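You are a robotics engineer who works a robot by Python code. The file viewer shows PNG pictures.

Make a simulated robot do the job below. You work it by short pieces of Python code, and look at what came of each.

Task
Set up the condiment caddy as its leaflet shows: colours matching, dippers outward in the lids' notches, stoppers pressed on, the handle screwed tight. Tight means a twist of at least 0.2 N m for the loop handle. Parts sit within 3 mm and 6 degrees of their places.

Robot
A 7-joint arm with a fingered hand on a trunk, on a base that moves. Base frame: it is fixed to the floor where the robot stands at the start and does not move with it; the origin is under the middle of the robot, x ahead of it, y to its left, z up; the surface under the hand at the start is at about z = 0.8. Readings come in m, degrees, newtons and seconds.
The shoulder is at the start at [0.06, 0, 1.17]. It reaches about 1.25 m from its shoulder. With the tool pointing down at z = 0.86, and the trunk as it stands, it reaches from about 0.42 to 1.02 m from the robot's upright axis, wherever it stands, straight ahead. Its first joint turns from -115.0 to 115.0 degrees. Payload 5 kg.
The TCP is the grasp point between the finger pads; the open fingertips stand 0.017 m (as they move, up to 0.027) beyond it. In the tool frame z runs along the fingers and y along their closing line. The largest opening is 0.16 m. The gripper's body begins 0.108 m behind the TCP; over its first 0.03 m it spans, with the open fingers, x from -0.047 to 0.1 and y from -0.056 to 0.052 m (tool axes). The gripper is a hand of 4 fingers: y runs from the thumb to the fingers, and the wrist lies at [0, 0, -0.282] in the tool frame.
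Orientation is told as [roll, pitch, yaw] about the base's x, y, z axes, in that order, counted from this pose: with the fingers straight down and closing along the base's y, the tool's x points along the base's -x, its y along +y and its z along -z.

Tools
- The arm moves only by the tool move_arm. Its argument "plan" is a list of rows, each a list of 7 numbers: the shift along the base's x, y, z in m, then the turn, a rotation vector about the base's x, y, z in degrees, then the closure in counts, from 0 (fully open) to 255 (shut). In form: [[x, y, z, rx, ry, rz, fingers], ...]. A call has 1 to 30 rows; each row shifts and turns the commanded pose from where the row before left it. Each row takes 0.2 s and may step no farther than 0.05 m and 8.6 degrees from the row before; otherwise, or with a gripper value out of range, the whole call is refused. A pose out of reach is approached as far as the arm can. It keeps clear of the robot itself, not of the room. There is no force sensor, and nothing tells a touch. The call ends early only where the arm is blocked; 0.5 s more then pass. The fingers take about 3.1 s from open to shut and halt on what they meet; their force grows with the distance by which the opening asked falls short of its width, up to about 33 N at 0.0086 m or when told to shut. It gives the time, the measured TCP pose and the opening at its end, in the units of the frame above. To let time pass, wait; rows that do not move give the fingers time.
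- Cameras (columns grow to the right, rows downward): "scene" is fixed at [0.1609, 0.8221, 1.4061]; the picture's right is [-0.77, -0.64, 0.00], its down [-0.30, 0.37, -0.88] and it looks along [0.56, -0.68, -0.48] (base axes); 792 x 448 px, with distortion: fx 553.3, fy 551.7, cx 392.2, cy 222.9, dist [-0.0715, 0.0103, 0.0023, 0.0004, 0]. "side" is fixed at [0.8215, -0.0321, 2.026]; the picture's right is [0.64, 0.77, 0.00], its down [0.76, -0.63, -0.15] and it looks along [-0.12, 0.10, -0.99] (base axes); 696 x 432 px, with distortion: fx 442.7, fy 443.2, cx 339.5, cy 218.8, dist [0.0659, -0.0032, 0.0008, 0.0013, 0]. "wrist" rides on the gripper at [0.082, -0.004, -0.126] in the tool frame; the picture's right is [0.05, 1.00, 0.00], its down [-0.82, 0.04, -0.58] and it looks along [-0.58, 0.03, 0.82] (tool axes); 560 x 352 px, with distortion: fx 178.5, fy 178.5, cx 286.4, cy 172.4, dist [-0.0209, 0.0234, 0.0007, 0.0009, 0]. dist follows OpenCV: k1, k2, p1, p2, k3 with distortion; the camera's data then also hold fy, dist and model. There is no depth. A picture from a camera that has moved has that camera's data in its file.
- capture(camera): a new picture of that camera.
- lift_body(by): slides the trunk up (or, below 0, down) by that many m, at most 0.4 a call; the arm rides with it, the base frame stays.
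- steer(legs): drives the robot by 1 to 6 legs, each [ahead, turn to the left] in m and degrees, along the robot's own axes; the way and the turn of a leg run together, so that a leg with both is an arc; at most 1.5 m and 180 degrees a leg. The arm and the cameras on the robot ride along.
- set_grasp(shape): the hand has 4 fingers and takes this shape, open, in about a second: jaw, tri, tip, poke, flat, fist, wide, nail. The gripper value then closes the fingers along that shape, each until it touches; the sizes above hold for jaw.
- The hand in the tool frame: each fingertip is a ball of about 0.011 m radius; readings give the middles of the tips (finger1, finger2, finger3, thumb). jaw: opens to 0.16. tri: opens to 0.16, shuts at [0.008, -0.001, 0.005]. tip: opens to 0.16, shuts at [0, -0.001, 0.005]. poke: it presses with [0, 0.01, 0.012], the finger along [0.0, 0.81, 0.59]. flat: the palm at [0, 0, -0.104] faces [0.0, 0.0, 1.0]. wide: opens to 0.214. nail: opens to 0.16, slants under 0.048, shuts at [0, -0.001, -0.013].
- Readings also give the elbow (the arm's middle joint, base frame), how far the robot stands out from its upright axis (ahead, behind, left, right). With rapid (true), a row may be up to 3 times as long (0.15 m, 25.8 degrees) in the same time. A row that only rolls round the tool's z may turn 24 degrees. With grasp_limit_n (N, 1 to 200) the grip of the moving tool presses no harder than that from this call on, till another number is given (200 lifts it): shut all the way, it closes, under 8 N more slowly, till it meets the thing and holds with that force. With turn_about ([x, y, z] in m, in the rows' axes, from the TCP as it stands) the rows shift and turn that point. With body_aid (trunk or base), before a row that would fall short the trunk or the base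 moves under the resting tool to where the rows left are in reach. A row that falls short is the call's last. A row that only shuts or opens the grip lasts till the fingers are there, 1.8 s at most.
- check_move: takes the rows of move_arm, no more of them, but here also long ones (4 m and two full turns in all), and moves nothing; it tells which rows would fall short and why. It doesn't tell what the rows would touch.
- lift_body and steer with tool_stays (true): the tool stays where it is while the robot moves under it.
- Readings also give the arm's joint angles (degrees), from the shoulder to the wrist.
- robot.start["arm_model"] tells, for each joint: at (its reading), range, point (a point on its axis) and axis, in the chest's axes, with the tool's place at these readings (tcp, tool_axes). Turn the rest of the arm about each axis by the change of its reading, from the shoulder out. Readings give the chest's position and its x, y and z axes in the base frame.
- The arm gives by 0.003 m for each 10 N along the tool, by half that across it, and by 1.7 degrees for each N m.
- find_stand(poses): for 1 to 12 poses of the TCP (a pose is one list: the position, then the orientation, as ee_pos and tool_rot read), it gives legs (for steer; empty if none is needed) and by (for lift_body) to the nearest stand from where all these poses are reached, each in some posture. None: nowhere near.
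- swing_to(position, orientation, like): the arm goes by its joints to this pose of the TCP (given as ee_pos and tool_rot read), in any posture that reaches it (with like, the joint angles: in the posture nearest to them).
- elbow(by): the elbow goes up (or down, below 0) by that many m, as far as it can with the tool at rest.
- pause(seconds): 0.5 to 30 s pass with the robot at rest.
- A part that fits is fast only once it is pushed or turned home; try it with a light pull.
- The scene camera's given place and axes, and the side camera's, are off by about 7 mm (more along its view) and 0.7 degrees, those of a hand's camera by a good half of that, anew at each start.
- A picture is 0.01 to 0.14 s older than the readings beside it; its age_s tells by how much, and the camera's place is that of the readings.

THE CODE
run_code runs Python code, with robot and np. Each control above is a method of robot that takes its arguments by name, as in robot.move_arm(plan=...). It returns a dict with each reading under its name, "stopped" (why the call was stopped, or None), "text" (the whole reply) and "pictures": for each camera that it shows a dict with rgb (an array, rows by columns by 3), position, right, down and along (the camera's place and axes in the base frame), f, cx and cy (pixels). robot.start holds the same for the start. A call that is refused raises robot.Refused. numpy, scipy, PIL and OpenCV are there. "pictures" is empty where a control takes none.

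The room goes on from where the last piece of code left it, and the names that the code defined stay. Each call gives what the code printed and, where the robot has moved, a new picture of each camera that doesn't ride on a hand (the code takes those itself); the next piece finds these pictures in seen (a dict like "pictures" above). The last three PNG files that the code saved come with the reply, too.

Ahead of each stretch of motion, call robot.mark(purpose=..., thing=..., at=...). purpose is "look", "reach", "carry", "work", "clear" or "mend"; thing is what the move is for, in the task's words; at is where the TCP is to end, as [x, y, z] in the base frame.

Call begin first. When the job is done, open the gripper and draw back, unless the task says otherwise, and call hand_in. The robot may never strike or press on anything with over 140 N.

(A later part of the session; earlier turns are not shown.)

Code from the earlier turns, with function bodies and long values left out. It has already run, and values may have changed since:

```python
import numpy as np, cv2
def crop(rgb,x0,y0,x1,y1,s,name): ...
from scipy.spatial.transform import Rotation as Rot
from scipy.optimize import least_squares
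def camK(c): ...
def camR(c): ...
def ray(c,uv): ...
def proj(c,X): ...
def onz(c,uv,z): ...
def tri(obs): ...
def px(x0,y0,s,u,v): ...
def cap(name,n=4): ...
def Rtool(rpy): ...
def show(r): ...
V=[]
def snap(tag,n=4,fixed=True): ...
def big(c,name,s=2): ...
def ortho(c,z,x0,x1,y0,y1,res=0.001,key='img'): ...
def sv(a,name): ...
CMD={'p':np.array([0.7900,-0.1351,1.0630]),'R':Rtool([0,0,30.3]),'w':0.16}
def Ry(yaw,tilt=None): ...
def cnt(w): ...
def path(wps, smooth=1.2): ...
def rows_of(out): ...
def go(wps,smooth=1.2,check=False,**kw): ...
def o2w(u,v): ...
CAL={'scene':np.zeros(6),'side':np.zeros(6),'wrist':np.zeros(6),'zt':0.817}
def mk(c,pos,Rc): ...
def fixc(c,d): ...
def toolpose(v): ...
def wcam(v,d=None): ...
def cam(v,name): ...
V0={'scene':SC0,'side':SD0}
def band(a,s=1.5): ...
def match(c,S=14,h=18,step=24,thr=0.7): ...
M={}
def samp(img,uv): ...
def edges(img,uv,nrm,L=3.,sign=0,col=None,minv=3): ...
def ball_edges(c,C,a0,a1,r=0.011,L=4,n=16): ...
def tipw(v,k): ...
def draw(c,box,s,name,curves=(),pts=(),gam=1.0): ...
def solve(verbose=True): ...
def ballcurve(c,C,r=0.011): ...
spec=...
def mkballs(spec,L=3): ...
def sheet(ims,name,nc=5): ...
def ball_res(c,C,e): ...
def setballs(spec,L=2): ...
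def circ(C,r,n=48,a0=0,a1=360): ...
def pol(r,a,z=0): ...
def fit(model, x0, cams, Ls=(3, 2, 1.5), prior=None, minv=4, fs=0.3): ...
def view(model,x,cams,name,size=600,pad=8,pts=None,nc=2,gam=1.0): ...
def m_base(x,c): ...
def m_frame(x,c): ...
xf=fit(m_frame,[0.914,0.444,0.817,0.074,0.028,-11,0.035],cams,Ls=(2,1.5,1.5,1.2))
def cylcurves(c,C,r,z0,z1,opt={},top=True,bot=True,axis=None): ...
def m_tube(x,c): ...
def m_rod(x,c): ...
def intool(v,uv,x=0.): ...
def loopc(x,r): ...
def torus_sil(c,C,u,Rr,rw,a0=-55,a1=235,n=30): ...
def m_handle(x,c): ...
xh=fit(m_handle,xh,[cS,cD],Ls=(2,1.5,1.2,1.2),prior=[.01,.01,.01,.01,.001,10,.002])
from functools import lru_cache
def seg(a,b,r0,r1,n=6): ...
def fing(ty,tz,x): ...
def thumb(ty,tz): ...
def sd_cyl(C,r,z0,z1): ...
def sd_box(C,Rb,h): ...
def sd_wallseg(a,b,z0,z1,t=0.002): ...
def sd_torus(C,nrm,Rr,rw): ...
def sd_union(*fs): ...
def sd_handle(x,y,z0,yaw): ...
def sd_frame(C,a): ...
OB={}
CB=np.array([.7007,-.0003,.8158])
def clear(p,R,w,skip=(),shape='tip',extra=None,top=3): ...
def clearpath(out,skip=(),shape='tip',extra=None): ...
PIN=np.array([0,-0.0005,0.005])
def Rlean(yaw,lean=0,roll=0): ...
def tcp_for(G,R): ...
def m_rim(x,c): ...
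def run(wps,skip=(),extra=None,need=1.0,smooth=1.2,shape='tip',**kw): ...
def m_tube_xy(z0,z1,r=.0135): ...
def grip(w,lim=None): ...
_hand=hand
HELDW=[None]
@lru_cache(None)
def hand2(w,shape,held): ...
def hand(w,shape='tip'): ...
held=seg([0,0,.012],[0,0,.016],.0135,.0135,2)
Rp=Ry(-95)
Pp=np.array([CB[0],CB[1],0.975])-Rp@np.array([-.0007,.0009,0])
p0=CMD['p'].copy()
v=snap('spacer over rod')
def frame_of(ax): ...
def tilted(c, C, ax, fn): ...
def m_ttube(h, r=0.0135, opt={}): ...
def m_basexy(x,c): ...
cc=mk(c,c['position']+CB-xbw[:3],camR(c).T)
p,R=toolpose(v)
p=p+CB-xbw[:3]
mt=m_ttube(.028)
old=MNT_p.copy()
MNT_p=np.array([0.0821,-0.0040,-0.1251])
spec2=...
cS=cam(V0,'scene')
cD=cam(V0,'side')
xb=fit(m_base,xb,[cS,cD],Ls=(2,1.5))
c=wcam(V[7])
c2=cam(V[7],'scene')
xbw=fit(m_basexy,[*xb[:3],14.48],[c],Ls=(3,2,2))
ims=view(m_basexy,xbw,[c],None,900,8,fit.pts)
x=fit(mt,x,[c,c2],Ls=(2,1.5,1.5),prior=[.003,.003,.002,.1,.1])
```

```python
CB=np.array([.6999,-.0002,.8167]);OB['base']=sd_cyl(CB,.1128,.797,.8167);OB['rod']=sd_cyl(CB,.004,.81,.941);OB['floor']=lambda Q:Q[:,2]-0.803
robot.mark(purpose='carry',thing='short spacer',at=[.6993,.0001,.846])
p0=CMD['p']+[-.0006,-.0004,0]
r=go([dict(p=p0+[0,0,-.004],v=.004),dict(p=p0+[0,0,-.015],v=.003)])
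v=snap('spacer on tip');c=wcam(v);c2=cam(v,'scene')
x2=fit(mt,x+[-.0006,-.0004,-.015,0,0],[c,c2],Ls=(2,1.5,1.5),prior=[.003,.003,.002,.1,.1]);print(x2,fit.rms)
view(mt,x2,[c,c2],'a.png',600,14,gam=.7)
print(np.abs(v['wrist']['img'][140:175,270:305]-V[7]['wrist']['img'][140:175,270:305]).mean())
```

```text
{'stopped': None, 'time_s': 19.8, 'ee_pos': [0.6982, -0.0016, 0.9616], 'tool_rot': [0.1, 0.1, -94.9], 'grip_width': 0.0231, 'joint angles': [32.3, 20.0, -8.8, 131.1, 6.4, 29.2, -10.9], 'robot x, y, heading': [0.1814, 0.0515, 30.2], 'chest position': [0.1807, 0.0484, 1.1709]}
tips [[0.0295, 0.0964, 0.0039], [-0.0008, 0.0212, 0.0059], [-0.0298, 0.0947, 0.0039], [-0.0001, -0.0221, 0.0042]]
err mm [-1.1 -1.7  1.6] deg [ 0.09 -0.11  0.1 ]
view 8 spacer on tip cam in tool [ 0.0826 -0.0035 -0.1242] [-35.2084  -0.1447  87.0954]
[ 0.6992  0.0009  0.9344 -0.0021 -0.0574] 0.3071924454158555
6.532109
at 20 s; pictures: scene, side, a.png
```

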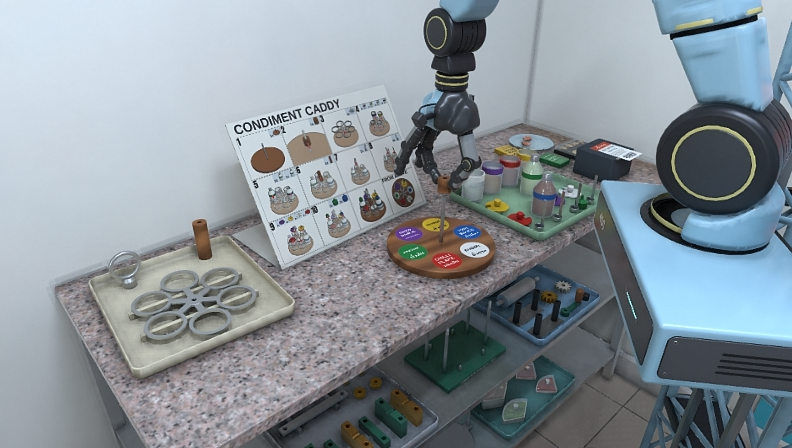

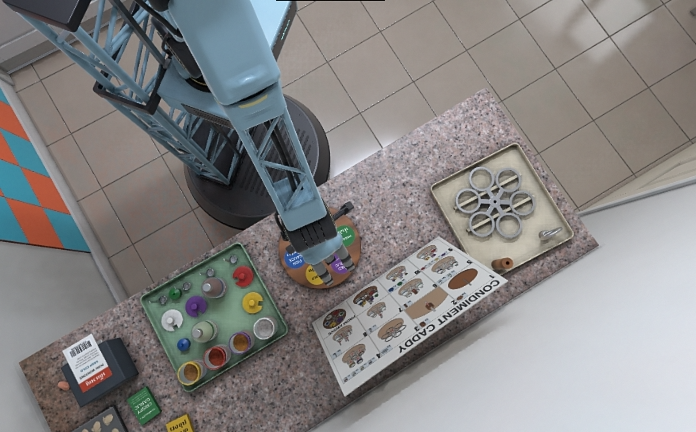

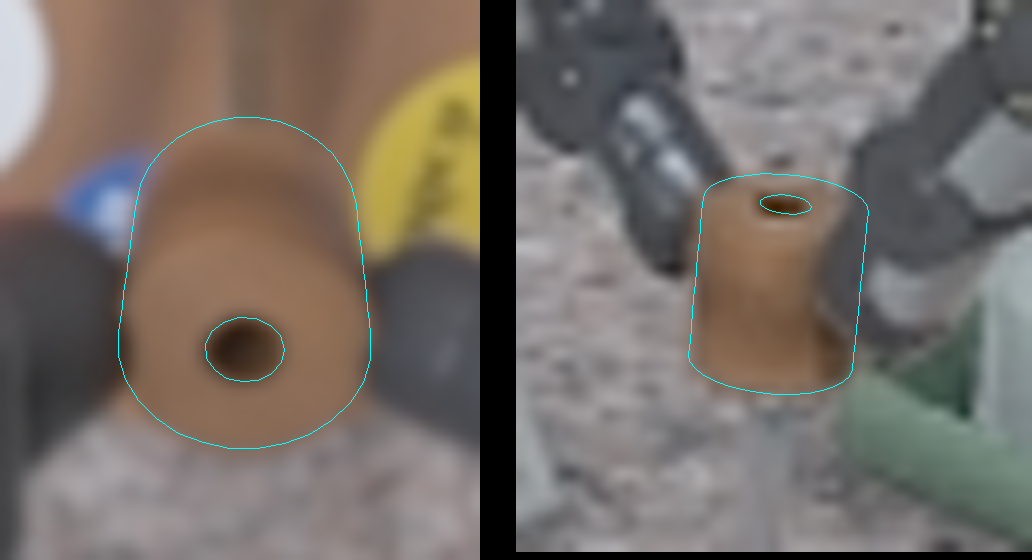

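```python
p0=CMD['p'].copy()
r=go([dict(p=p0+[0,0,-.03],v=.012),dict(p=p0+[0,0,-.10],v=.02),dict(p=p0+[0,0,-.1155],v=.008)])
v=snap('spacer down',2)
robot.mark(purpose='clear',thing='short spacer',at=(p0+[0,0,.01]).tolist())
grip(0.042);HELDW[0]=None
OB['spacer']=sd_cyl(CB,.0135,.816,.845)
xf=fit(m_frame,xf,[cS,cD,wcam(V[3])],Ls=(1.5,1.2));print(xf)
OB['frame']=sd_frame(xf[:3],xf[5])
Rg=Ry(xf[5]-90);Pg=tcp_for(xf[:3]+[0,0,-.0005],Rg);print(Pg,clear(Pg,Rg,.104,['frame']))
robot.mark(purpose='reach',thing='ring frame',at=Pg.tolist())
p0=CMD['p'].copy()
r=run([dict(p=p0+[0,0,.125],v=.035),dict(p=[.73,.15,.98],w=.06),dict(p=[.80,.36,.96],R=Rg,w=.09),dict(p=Pg+[-.01,-.005,.085],w=.104),dict(p=Pg+[0,0,.04],v=.025)])
v=snap('over frame');c=wcam(v)
def m_framexy(x,c): return m_frame([x[0],x[1],x[2],xf[3],xf[4],x[3],xf[6]],c)
x=fit(m_framexy,[*xf[:3],xf[5]],[c],Ls=(3,2,1.5));print(x,fit.rms)
view(m_framexy,x,[c],'a.png',1000,8,gam=.8)
```

```text
{'stopped': None, 'time_s': 22.3, 'ee_pos': [0.698, -0.0014, 0.8463], 'tool_rot': [0.1, 0.1, -94.9], 'grip_width': 0.0231, 'joint angles': [36.2, 33.6, -4.4, 131.6, 10.0, 14.9, -14.3], 'robot x, y, heading': [0.1814, 0.0515, 30.2], 'chest position': [0.1806, 0.0485, 1.1709]}
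tips [[0.0295, 0.0964, 0.0039], [-0.0008, 0.0212, 0.0059], [-0.0298, 0.0947, 0.0039], [-0.0001, -0.0221, 0.0042]]
err mm [-1.3 -1.5  1.8] deg [ 0.09 -0.11  0.1 ]
view 9 spacer down cam in tool [ 0.0827 -0.0034 -0.1245] [-35.2022   0.016   86.949 ]
{'stopped': None, 'time_s': 23.9, 'ee_pos': [0.6981, -0.0015, 0.8461], 'tool_rot': [0.1, 0.1, -94.9], 'grip_width': 0.0433, 'joint angles': [36.2, 33.7, -4.4, 131.6, 10.0, 14.9, -14.3], 'robot x, y, heading': [0.1814, 0.0515, 30.2], 'chest position': [0.1805, 0.0485, 1.1709]}
tips [[0.0296, 0.1231, -0.0157], [0.0001, 0.0309, 0.0063], [-0.0304, 0.1241, -0.0136], [0.0003, -0.0341, 0.0035]]
[  0.9118   0.4504   0.8205   0.0731   0.028  -12.0938   0.0347]
[0.9123 0.4503 0.825 ] [(5.3, 'floor', 'mid'), (11.0, 'handle', 'idle'), (32.5, 'sleeve', 'idle')]
20 rows; clear [(6.6, 'spacer', 'mid', 0), (12.2, 'rod', 'palm', 0), (15.8, 'base', 'mid', 0), (17.5, 'handle', 'idle', 19), (29.3, 'frame', 'mid', 19)]
{'stopped': None, 'time_s': 28.5, 'ee_pos': [0.91, 0.4507, 0.8653], 'tool_rot': [0.2, -0.1, -102.2], 'grip_width': 0.0983, 'joint angles': [-2.0, 51.7, -5.6, 84.0, 6.1, 44.4, 36.7], 'robot x, y, heading': [0.1814, 0.0515, 30.2], 'chest position': [0.1816, 0.0486, 1.1693]}
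tips [[0.0309, 0.1251, -0.0148], [-0.0006, 0.0616, 0.0062], [-0.0292, 0.1234, -0.0152], [0.0001, -0.0643, 0.0039]]
err mm [-2.3  0.4  0.3] deg [-0.14 -0.17 -0.11]
view 10 over frame cam in tool [ 0.0809 -0.0044 -0.1254] [-35.1443   0.0376  86.9941]
[  0.9104   0.4495   0.822  -12.1307] 0.29946475565502173
at 29 s; pictures: scene, side, a.png
```

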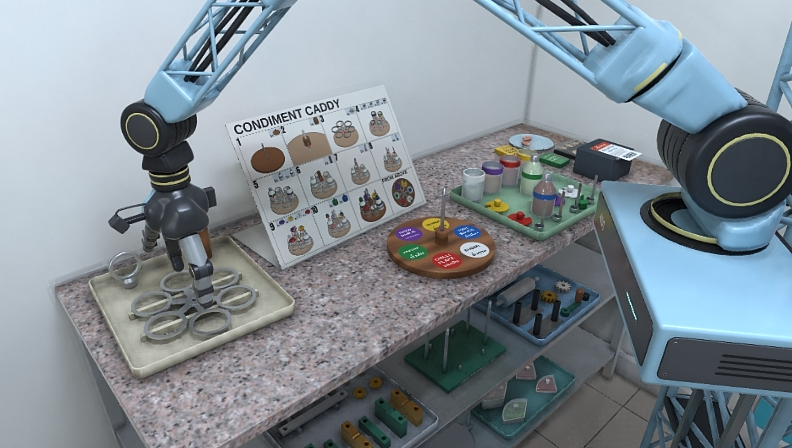

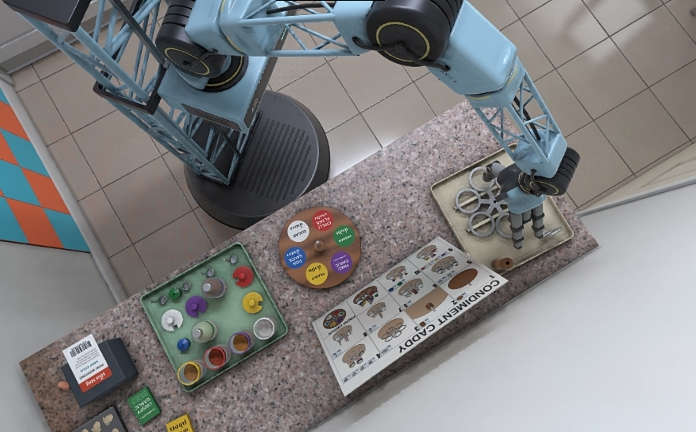

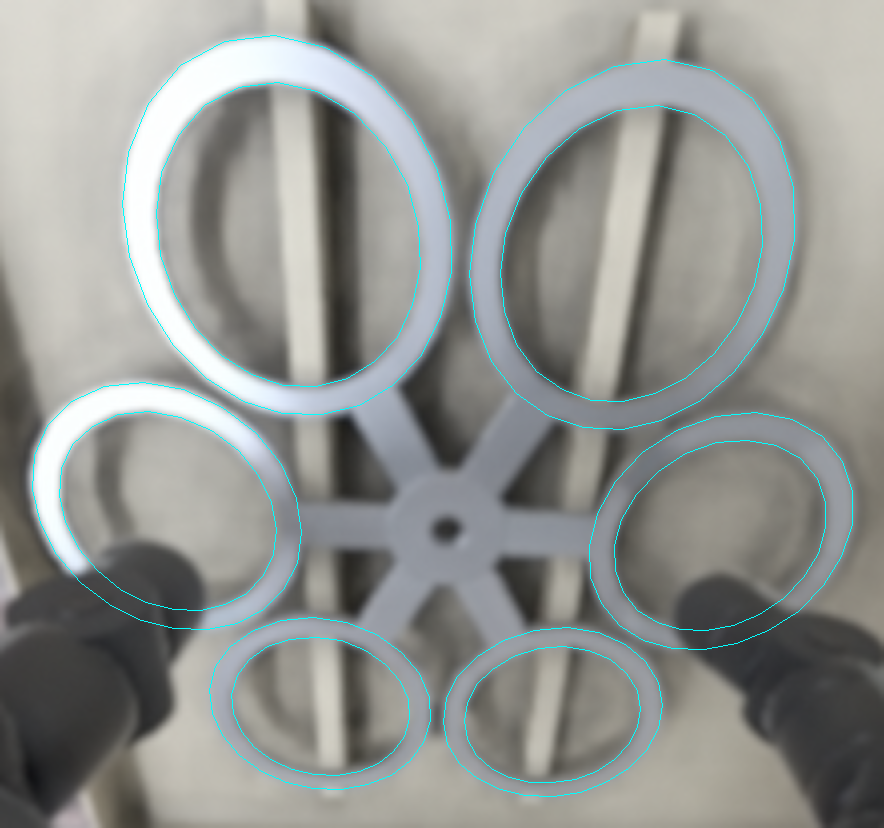

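```python
p,R=toolpose(v);d=x[:3]+[0,0,-.001]-(p+R@PIN);print('shift',d)
r=run([dict(p=CMD['p']+[d[0],d[1],-.015],v=.015),dict(p=CMD['p']+d,v=.012)],skip=['frame'])
grip(0.084,20)
v=snap('frame gripped');c=wcam(v)
x=fit(m_framexy,x,[c],Ls=(3,2,1.5));p,R=toolpose(v);print(x,fit.rms,'in tool',R.T@(x[:3]-p))
view(m_framexy,x,[c],'a.png',1000,8,gam=.8)
```

```text
shift [ 0.0014 -0.0004 -0.0393]
5 rows; clear [(5.9, 'floor', 'mid', 4), (9.2, 'handle', 'idle', 3), (31.6, 'sleeve', 'idle', 2), (39.6, 'rimL', 'thumb', 4), (106.9, 'wall', 'idle', 2)]
{'stopped': None, 'time_s': 30.0, 'ee_pos': [0.9117, 0.4511, 0.8282], 'tool_rot': [0.2, -0.1, -102.2], 'grip_width': 0.0984, 'joint angles': [-1.8, 54.8, -5.4, 83.3, 6.4, 42.0, 36.5], 'robot x, y, heading': [0.1814, 0.0515, 30.2], 'chest position': [0.1817, 0.0486, 1.1693]}
tips [[0.0309, 0.1251, -0.0148], [-0.0006, 0.0616, 0.0062], [-0.0292, 0.1234, -0.0152], [0.0001, -0.0643, 0.0039]]
err mm [-1.9  1.2  2.6] deg [-0.14 -0.17 -0.11]
{'stopped': None, 'time_s': 31.5, 'ee_pos': [0.9115, 0.4513, 0.8282], 'tool_rot': [0.1, -0.1, -102.2], 'grip_width': 0.0838, 'joint angles': [-1.8, 54.8, -5.3, 83.3, 6.4, 42.0, 36.5], 'robot x, y, heading': [0.1814, 0.0515, 30.2], 'chest position': [0.1817, 0.0487, 1.1693]}
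tips [[0.03, 0.1147, -0.0069], [0.0006, 0.0503, 0.0056], [-0.0298, 0.1143, -0.0064], [-0.0002, -0.0565, 0.0036]]
view 11 frame gripped cam in tool [ 0.0817 -0.0044 -0.123 ] [-35.1484   0.0981  87.0117]
[  0.9088   0.4507   0.8208 -12.1707] 0.300328557880928 in tool [-0.0009 -0.0023  0.0051]
at 31 s; pictures: scene, side, a.png
```

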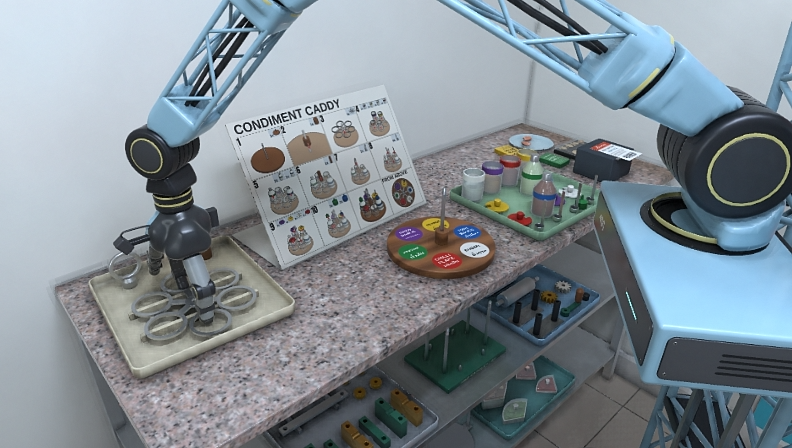

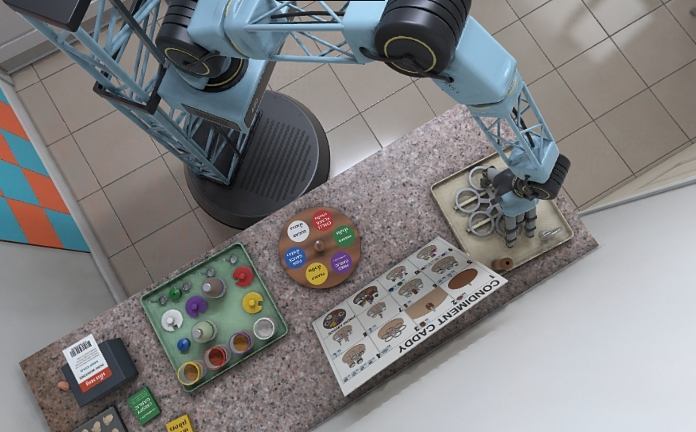

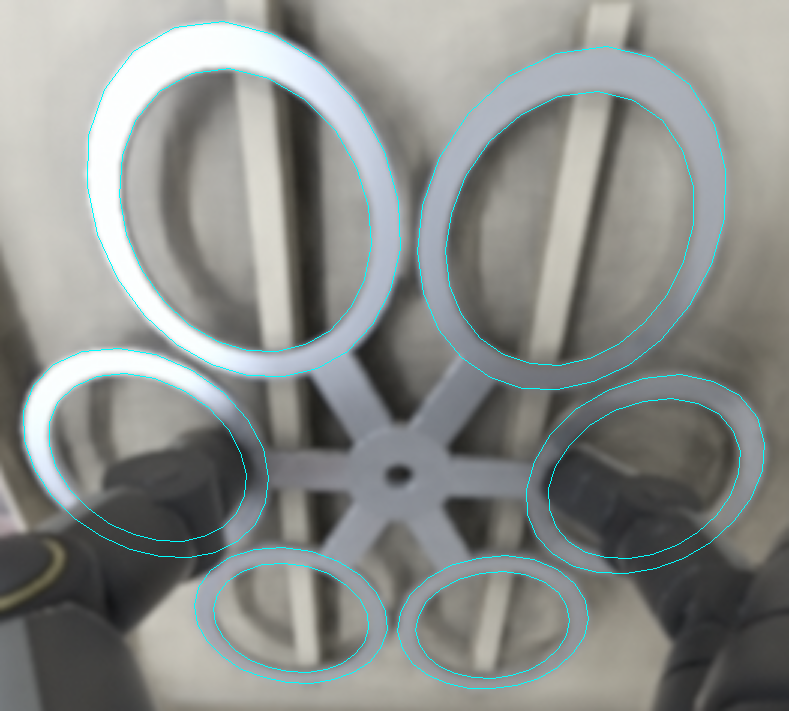

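```python
robot.mark(purpose='carry',thing='ring frame',at=[.70,0,.955])
HELDW[0]=0.084
p0=CMD['p'].copy()
r=go([dict(w=.076,T=1.5),dict(p=p0+[0,0,.012],v=.008),dict(p=p0+[-.005,0,.05],v=.018)])
v=snap('frame lifted');c=wcam(v);c2=cam(v,'scene')
def m_tframe(x,c):
    return tilted(c,x[:3],np.array([x[4],x[5],1]),lambda cl:m_frame([0,0,0,xf[3],xf[4],x[3],xf[6]],cl))
def anyedge(m): return lambda x,c:[(p,{k:w for k,w in o.items() if k!='col'}) for p,o in m(x,c)]
x=fit(m_tframe,[*(x[:3]+[-.005,0,.05]),x[3],0,0],[c,c2],Ls=(4,3,2,1.5));p,R=toolpose(v);print(x,fit.rms,'in tool',R.T@(x[:3]-p))
view(m_tframe,x,[c,c2],'a.png',700,8,gam=.8)
```

```text
{'stopped': None, 'time_s': 33.2, 'ee_pos': [0.9083, 0.4494, 0.8778], 'tool_rot': [0.3, 0.0, -102.2], 'grip_width': 0.0807, 'joint angles': [-2.3, 50.5, -5.8, 84.7, 6.2, 44.9, 36.7], 'robot x, y, heading': [0.1814, 0.0515, 30.2], 'chest position': [0.1818, 0.0487, 1.1693]}
tips [[0.0294, 0.1001, 0.0029], [-0.0001, 0.0491, 0.0064], [-0.0294, 0.0993, 0.0018], [-0.0006, -0.0563, 0.0035]]
err mm [-0.3 -0.5  2.2] deg [-0.06 -0.29 -0.11]
view 12 frame lifted cam in tool [ 0.0823 -0.0049 -0.1238] [-35.1631  -0.0796  86.9505]
[  0.9048   0.4498   0.8707 -12.2607  -0.0116  -0.0396] 0.6245154050372538 in tool [-0.0008 -0.0026  0.0057]
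at 33 s; pictures: scene, side, a.png
```

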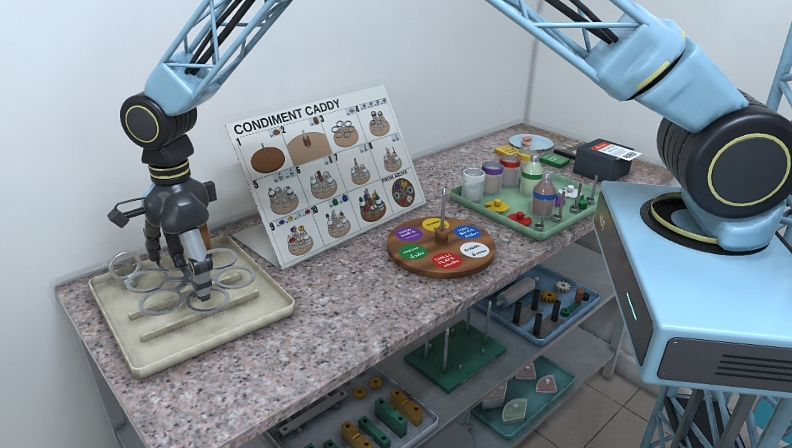

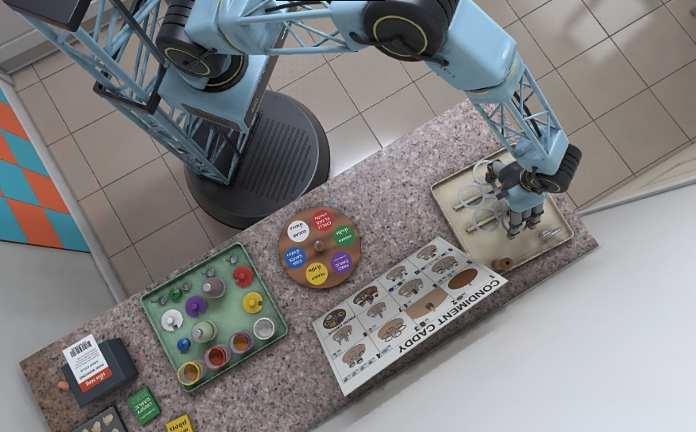

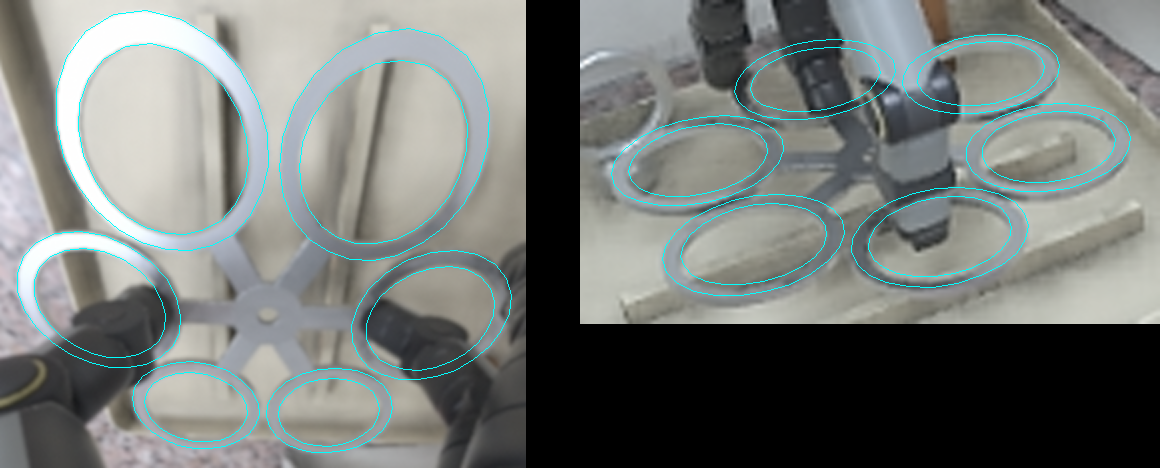

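```python
R_=toolpose(v)[1]
held=np.array([[*(np.array([-.0008,-.0026,.0057])+pol(.1,a)),.009] for a in range(0,360,15)])
del OB['frame']
dy=14.47-x[3]
Rp=Rot.from_euler('z',dy,degrees=True).as_matrix()@CMD['R'];Pp=np.array([CB[0]+.0005,CB[1]+.0005,.950])-Rp@np.array([-.0008,-.0026,.0057]);print(Pp)
r=run([dict(p=[.87,.43,.93],v=.03),dict(p=[.77,.25,.98],R=Ry(-90),v=.035),dict(p=Pp+[.005,.02,.024],R=Rp,v=.035),dict(p=Pp,v=.015)],extra=held)
v=snap('frame over rod');c=wcam(v);c2=cam(v,'scene');big(v['wrist'],'a.png')
crop(v['scene']['rgb'],370,130,520,290,6,'b.png')
```

```text
[0.7027 0.0017 0.9557]
19 rows; clear [(24.5, 'rod', 'held', 13), (29.6, 'handle', 'idle', 0), (34.4, 'sleeve', 'idle', 0), (35.3, 'leaflet', 'idle', 6), (43.7, 'rimL', 'held', 0)]
{'stopped': None, 'time_s': 37.5, 'ee_pos': [0.7028, 0.0002, 0.9578], 'tool_rot': [-0.2, 0.0, -75.5], 'grip_width': 0.0803, 'joint angles': [36.1, 20.6, -4.1, 130.6, 2.8, 28.9, -26.6], 'robot x, y, heading': [0.1814, 0.0515, 30.2], 'chest position': [0.1819, 0.0483, 1.1693]}
tips [[0.0303, 0.0987, 0.0021], [-0.0001, 0.0491, 0.0064], [-0.0304, 0.0977, 0.0026], [-0.0006, -0.0563, 0.0035]]
err mm [ 0.1 -1.5  2.1] deg [-0.05  0.19 -0.14]
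view 13 frame over rod cam in tool [ 0.0831 -0.0048 -0.1228] [-35.2747   0.0161  87.0003]
at 37 s; pictures: scene, side, a.png, b.png
```

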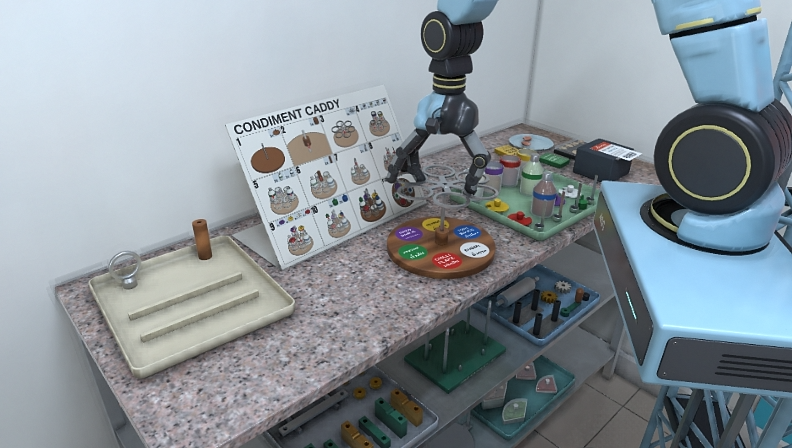

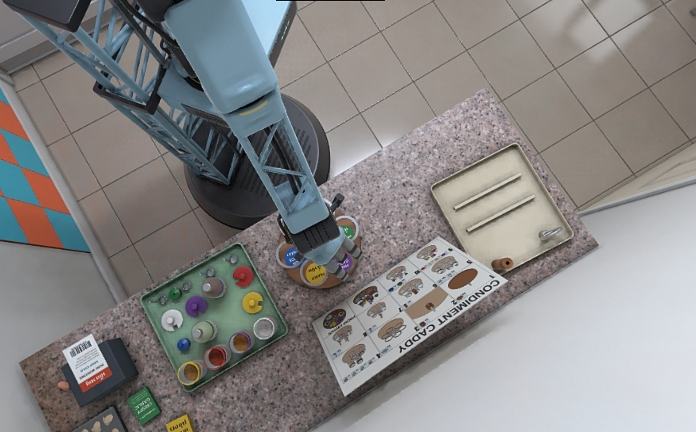

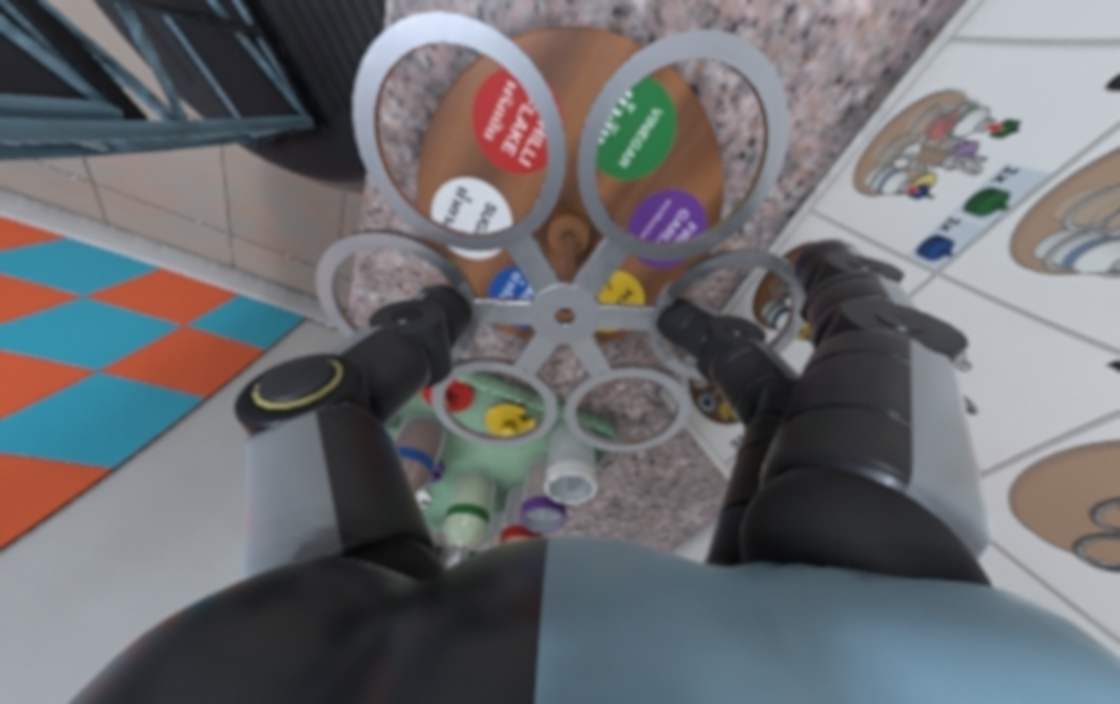

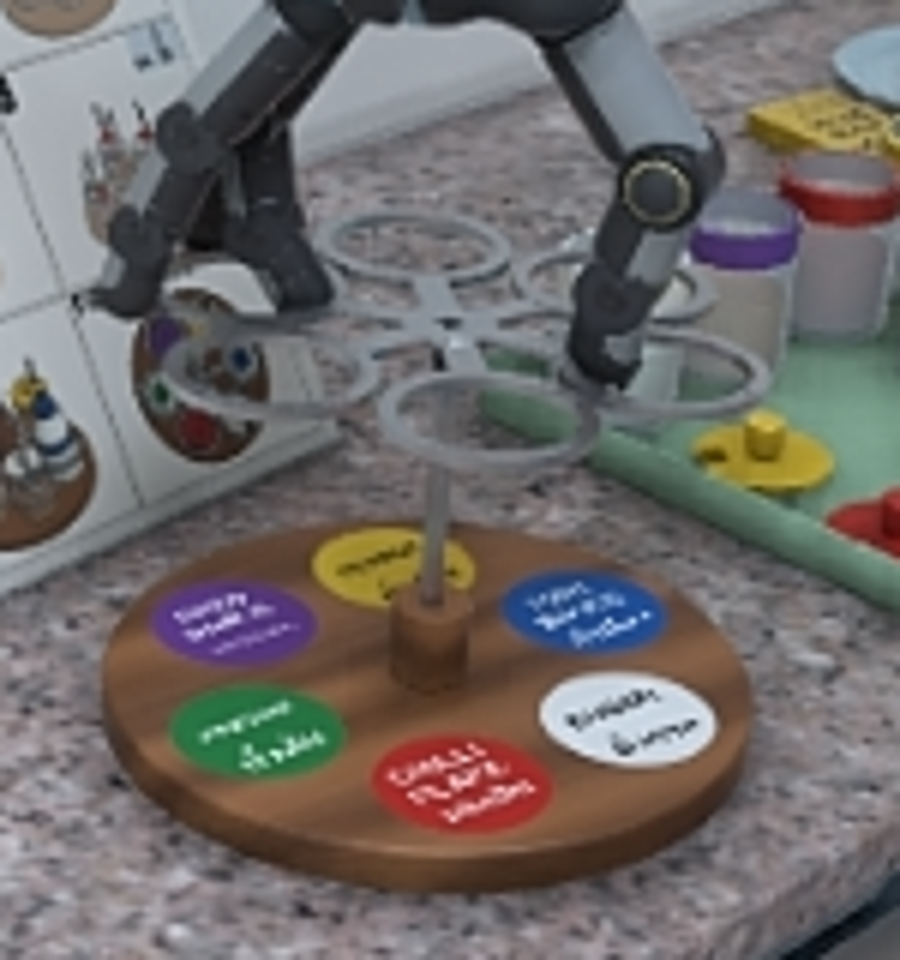

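```python
def handmask(v,c,grow=.002):
    p,R=toolpose(v);t=v['tips'];H,W=c['img'].shape[:2];m=np.ones((H,W),np.uint8)
    S=np.r_[thumb(*t[3][1:]),fing(*t[1][1:],0),fing(*t[0][1:],.03),fing(*t[2][1:],-.03),_hand(.05)['palm']]
    for s_ in S:
        C=p+R@s_[:3]
        if (C-c['position'])@c['along']<s_[3]*1.6: continue
        uv=proj(c,ballcurve(c,C,s_[3]+grow))
        if np.abs(uv).max()<3000: cv2.fillConvexPoly(m,cv2.convexHull(uv.astype(np.int32)),0)
    if W==560: m[268:]=0
    return m
def camm(v,n):
    c=cam(v,n);c['mask']=handmask(v,c);return c
def locate(v,model=None,xm=None,granite=True):
    cs=cam(V0,'side');z=CAL['zt'];v['d']=np.zeros(6)
    for it in range(2):
        c=camm(v,'wrist');m=match(c,S=5,thr=.8,h=12,step=14) if granite else np.zeros((0,9))
        if len(m): m=m[c['mask'][m[:,3].astype(int).clip(0,351),m[:,2].astype(int).clip(0,559)]>0]
        Xg=onz(cs,m[:,:2],z) if len(m) else np.zeros((0,3))
        E=[]
        if model:
            for Pts,opt in model(xm,c):
                uv=proj(c,Pts);t=np.gradient(uv,axis=0);n=np.c_[t[:,1],-t[:,0]];n/=np.linalg.norm(n,axis=1)[:,None];ref=uv.mean(0) if 'ref' not in opt else proj(c,opt['ref']);n*=np.sign(((uv-ref)*n).sum(1))[:,None]
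                e,ok=edges(c['img'],uv,n,3-it,sign=opt.get('sign',0),col=opt.get('col'),minv=4)
                ok&=(uv>2).all(1)&(uv[:,0]<557)&(uv[:,1]<349);ok&=c['mask'][uv[:,1].astype(int).clip(0,351),uv[:,0].astype(int).clip(0,559)]>0;E.append((Pts[ok],e[ok],n[ok]))
        def f(d):
            v['d']=d[:6];c=wcam(v);r=[d[:3]/.0012*.3,d[3:6]/np.radians(.1)*.3,d[6:]*.3]
            if len(m): r.append((proj(c,Xg)-m[:,2:4]).ravel())
            for j,(Pts,e,n) in enumerate(E):
                if len(Pts): r.append(.6*(((proj(c,Pts)-e)*n).sum(1)-d[6+j]))
            return np.concatenate(r)
        s=least_squares(f,np.r_[v['d'],np.zeros(len(E))],loss='cauchy',f_scale=.3,x_scale=np.r_[[.001]*6,[1]*len(E)]);v['d']=s.x[:6]
    print('locate',len(m),'granite;',np.round(v['d'][:3]*1e3,1),np.round(np.degrees(v['d'][3:]),2),'rms',round(np.median(np.abs(s.fun))*1.48,2),'tool-cmd',np.round((toolpose(v)[0]-CMD['p'])*1e3,1),'tool-read',np.round((toolpose(v)[0]-v['p'])*1e3,1))
xb[:3]=CB
locate(v,m_base,xb)
c=camm(v,'wrist');c2=camm(v,'scene');c3=camm(v,'side');p,R=toolpose(v)
x0=[*(p+R@[-.0008,-.0026,.0057]),14.47,0,-.03]
xw=fit(m_tframe,x0,[c],Ls=(5,4,3,2,1.5));print('wrist',xw,fit.rms,'in tool',R.T@(xw[:3]-p))
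xa=fit(m_tframe,xw,[c,c2,c3],Ls=(2,1.5,1.5));print('all',xa,fit.rms)
xc=fit(m_tframe,xw,[c2,c3],Ls=(2,1.5,1.5));print('fixed',xc,fit.rms)
mm=lambda x,c:m_tframe(x,c)+[(circ(x[:3],.0045),{})]+cylcurves(c,CB[:2],.0038,.85,.94)
view(mm,xa,[c,c2,c3],'a.png',750,8,gam=.8)
```

```text
locate 46 granite; [ 0.9  0.1 -0.1] [-0.13 -0.03  0.07] rms 0.17 tool-cmd [ 0.  -0.6 -0.3] tool-read [-0.1  0.9 -2.4]
wrist [ 0.7001 -0.0004  0.9495 14.5509  0.0133 -0.0479] 0.30827419934209416 in tool [-0.0009 -0.0029  0.0059]
all [ 0.7001 -0.0005  0.9495 14.5304  0.0119 -0.0484] 0.2889751341745504
fixed [ 0.7    -0.0006  0.9496 14.5076  0.0093 -0.048 ] 0.16497818075430065
at 37 s; pictures: a.png
```

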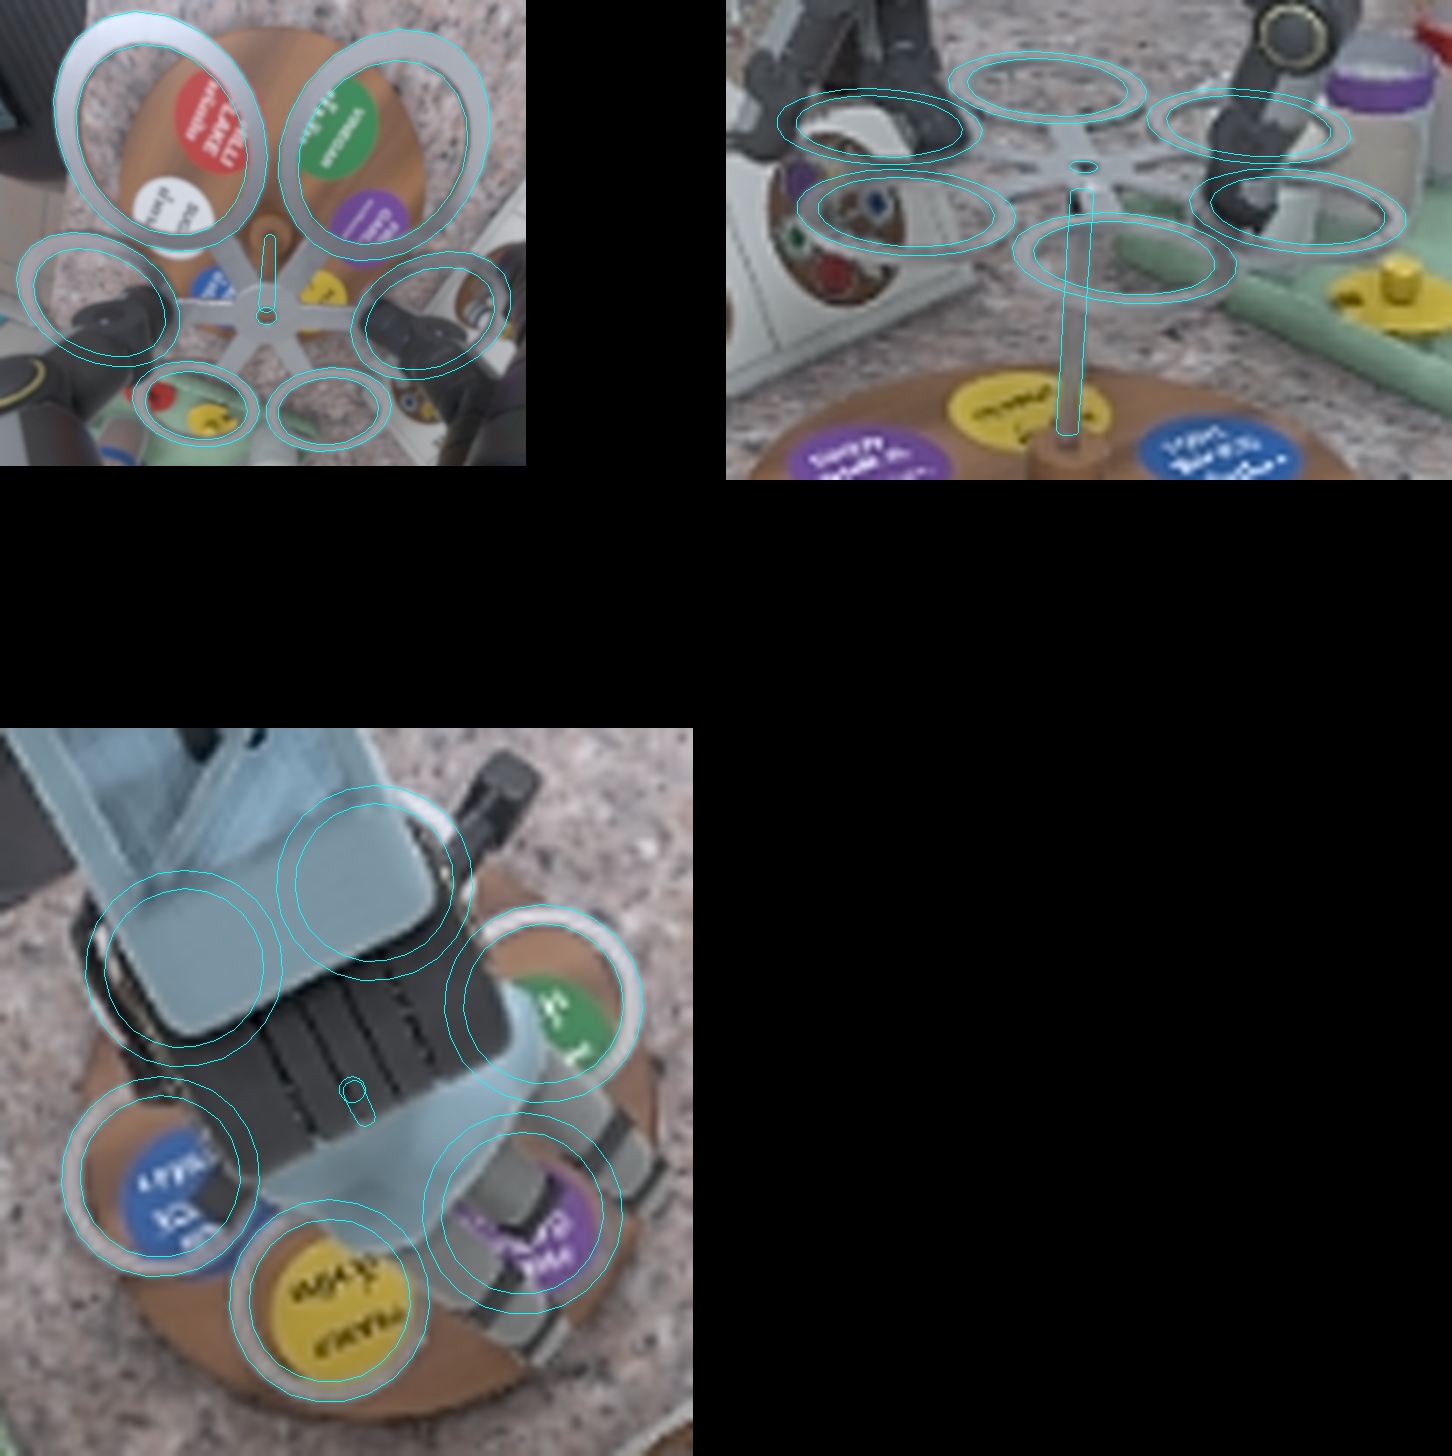

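```python
def about(C,rv,shift=(0,0,0)):
    # commanded pose after turning by rv (rad) about the true point C and shifting
    Q=Rot.from_rotvec(rv).as_matrix();pt=toolpose(V[-1])[0]
    return CMD['p']+(Q@(pt-C)+C-pt)+np.array(shift),Q@CMD['R']
p1,R1=about(xa[:3],[-.048,-.012,0],[-.0002,.0003,-.004])
robot.mark(purpose='carry',thing='ring frame',at=(p1+[0,0,-.099]).tolist())
r=go([dict(p=p1,R=R1,v=.004,a=2),dict(p=p1+[0,0,-.013],v=.004)])
v=snap('frame on tip');locate(v,m_base,xb)
c=camm(v,'wrist');c2=camm(v,'scene');p,R=toolpose(v)
xa=fit(m_tframe,[*CB[:2],.9325,14.5,0,0],[c,c2],Ls=(4,3,2,1.5));print(xa,fit.rms,'in tool',R.T@(xa[:3]-p))
ims=[draw(c,[250,130,320,190],9,None),draw(c2,[410,165,480,225],9,None)];sheet(ims,'a.png')
```

```text
{'stopped': None, 'time_s': 38.9, 'ee_pos': [0.7038, 0.0014, 0.94], 'tool_rot': [-0.2, -3.0, -75.4], 'grip_width': 0.0803, 'joint angles': [32.3, 22.1, -6.5, 131.7, -0.6, 25.4, -22.0], 'robot x, y, heading': [0.1814, 0.0515, 30.2], 'chest position': [0.1819, 0.0484, 1.1693]}
tips [[0.0303, 0.0987, 0.0021], [-0.0001, 0.0491, 0.0064], [-0.0304, 0.0977, 0.0026], [-0.0006, -0.0563, 0.0035]]
err mm [ 1.4 -0.9  1.4] deg [-0.2   0.12 -0.05]
view 14 frame on tip cam in tool [ 0.0815 -0.0053 -0.1248] [-35.1733   0.0501  87.0279]
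locate 45 granite; [-0.3  1.2 -0.4] [-0.06 -0.03  0.04] rms 0.14 tool-cmd [-0.  -0.4  0.6] tool-read [-1.4  0.5 -0.7]
[ 0.6999  0.0003  0.9337 14.5704 -0.0009 -0.0021] 0.2974822338658136 in tool [-0.0007 -0.0028  0.0056]
at 39 s; pictures: scene, side, a.png
```

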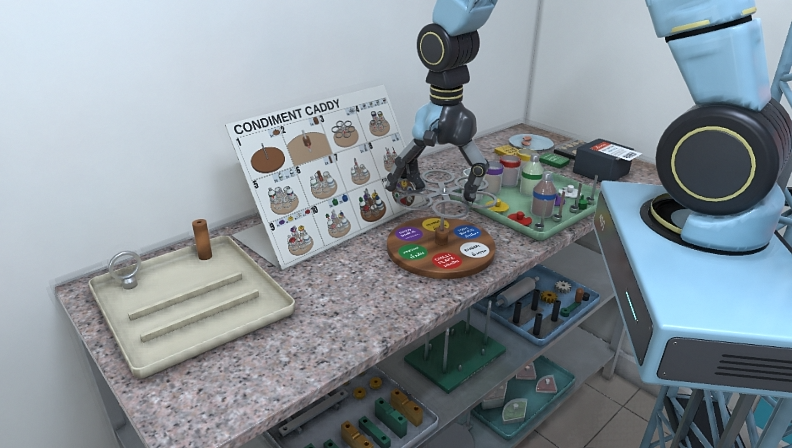

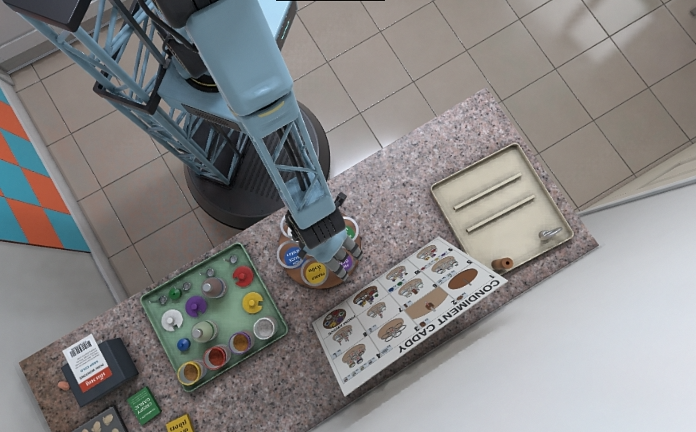

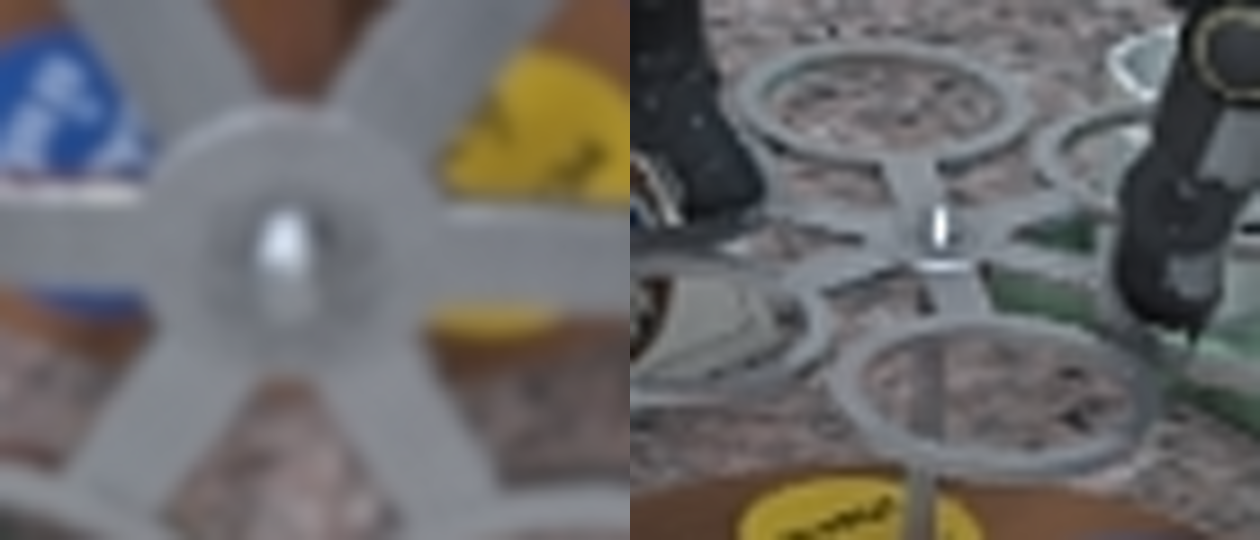

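```python
p0=CMD['p']+[0,-.0003,0]
r=go([dict(p=p0+[0,0,-.07],v=.018),dict(p=p0+[0,0,-.0868],v=.007)])
robot.mark(purpose='clear',thing='ring frame',at=(CMD['p']).tolist())
grip(.102);HELDW[0]=None
v=snap('frame down');locate(v,m_base,xb)
c=camm(v,'wrist');c2=camm(v,'scene')
xa=fit(m_tframe,[*CB[:2],.847,14.5,0,0],[c,c2],Ls=(3,2,1.5));print(xa,fit.rms)
view(m_tframe,xa,[c,c2],'a.png',700,8,gam=.8)
def m_jar(x,c): # x,y,ztop,r,band
    C=np.array([x[0],x[1],x[2]]);return cylcurves(c,C[:2],x[3],x[2]-x[4],x[2])
J={}
ims=[]
for k,xy in dict(white=(.7757,-.2403),purple=(.7645,-.308),red=(.7527,-.378),yellow=(.742,-.447)).items():
    J[k]=fit(m_jar,[*xy,.873,.0275,.012],[cS,cD],Ls=(2,1.5,1.2),prior=[.01,.01,.003,.002,.002]);print(k,J[k],fit.rms)
    ims+=view(lambda x,c:m_jar(x,c)+cylcurves(c,x[:2],.026,.803,.86,{},False),J[k],[cS,cD],None,400,4)
sheet(ims,'b.png',4)
```

```text
{'stopped': None, 'time_s': 40.9, 'ee_pos': [0.7013, 0.0008, 0.8584], 'tool_rot': [-0.4, -2.9, -75.4], 'grip_width': 0.0794, 'joint angles': [33.2, 32.2, -5.5, 131.7, 0.2, 15.5, -22.4], 'robot x, y, heading': [0.1814, 0.0515, 30.2], 'chest position': [0.1813, 0.0485, 1.1695]}
tips [[0.0298, 0.099, 0.0026], [0.0001, 0.048, 0.0058], [-0.0304, 0.0977, 0.0026], [0.0004, -0.0555, 0.0043]]
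err mm [-1.1 -1.2  6.6] deg [-0.16  0.34 -0.06]
{'stopped': None, 'time_s': 42.6, 'ee_pos': [0.7005, -0.0, 0.8533], 'tool_rot': [-0.2, -2.9, -75.3], 'grip_width': 0.1026, 'joint angles': [33.6, 32.6, -5.2, 131.9, 0.3, 14.7, -22.6], 'robot x, y, heading': [0.1814, 0.0515, 30.2], 'chest position': [0.1817, 0.0485, 1.1693]}
tips [[0.0301, 0.1214, -0.0107], [-0.0003, 0.0613, 0.0069], [-0.0297, 0.124, -0.0148], [0.0001, -0.0637, 0.0031]]
view 15 frame down cam in tool [ 0.0816 -0.0031 -0.1251] [-35.2091   0.0902  87.2919]
locate 21 granite; [ 0.8  1.1 -1.1] [-0.1   0.02  0.11] rms 0.16 tool-cmd [-0.4 -1.1  0.3] tool-read [ 1.5  0.9 -1.2]
[ 0.6994 -0.0004  0.8487 14.4163 -0.001   0.0004] 0.2923894680800198
white [ 0.7755 -0.2413  0.8726  0.0265  0.015 ] 0.2003584663660087
purple [ 0.7639 -0.3097  0.8725  0.0265  0.0144] 0.18987726237128447
red [ 0.7525 -0.3788  0.8731  0.0264  0.0148] 0.25915719216807137
yellow [ 0.7412 -0.4482  0.8726  0.0266  0.0149] 0.14270207255980874
at 43 s; pictures: scene, side, a.png, b.png
```

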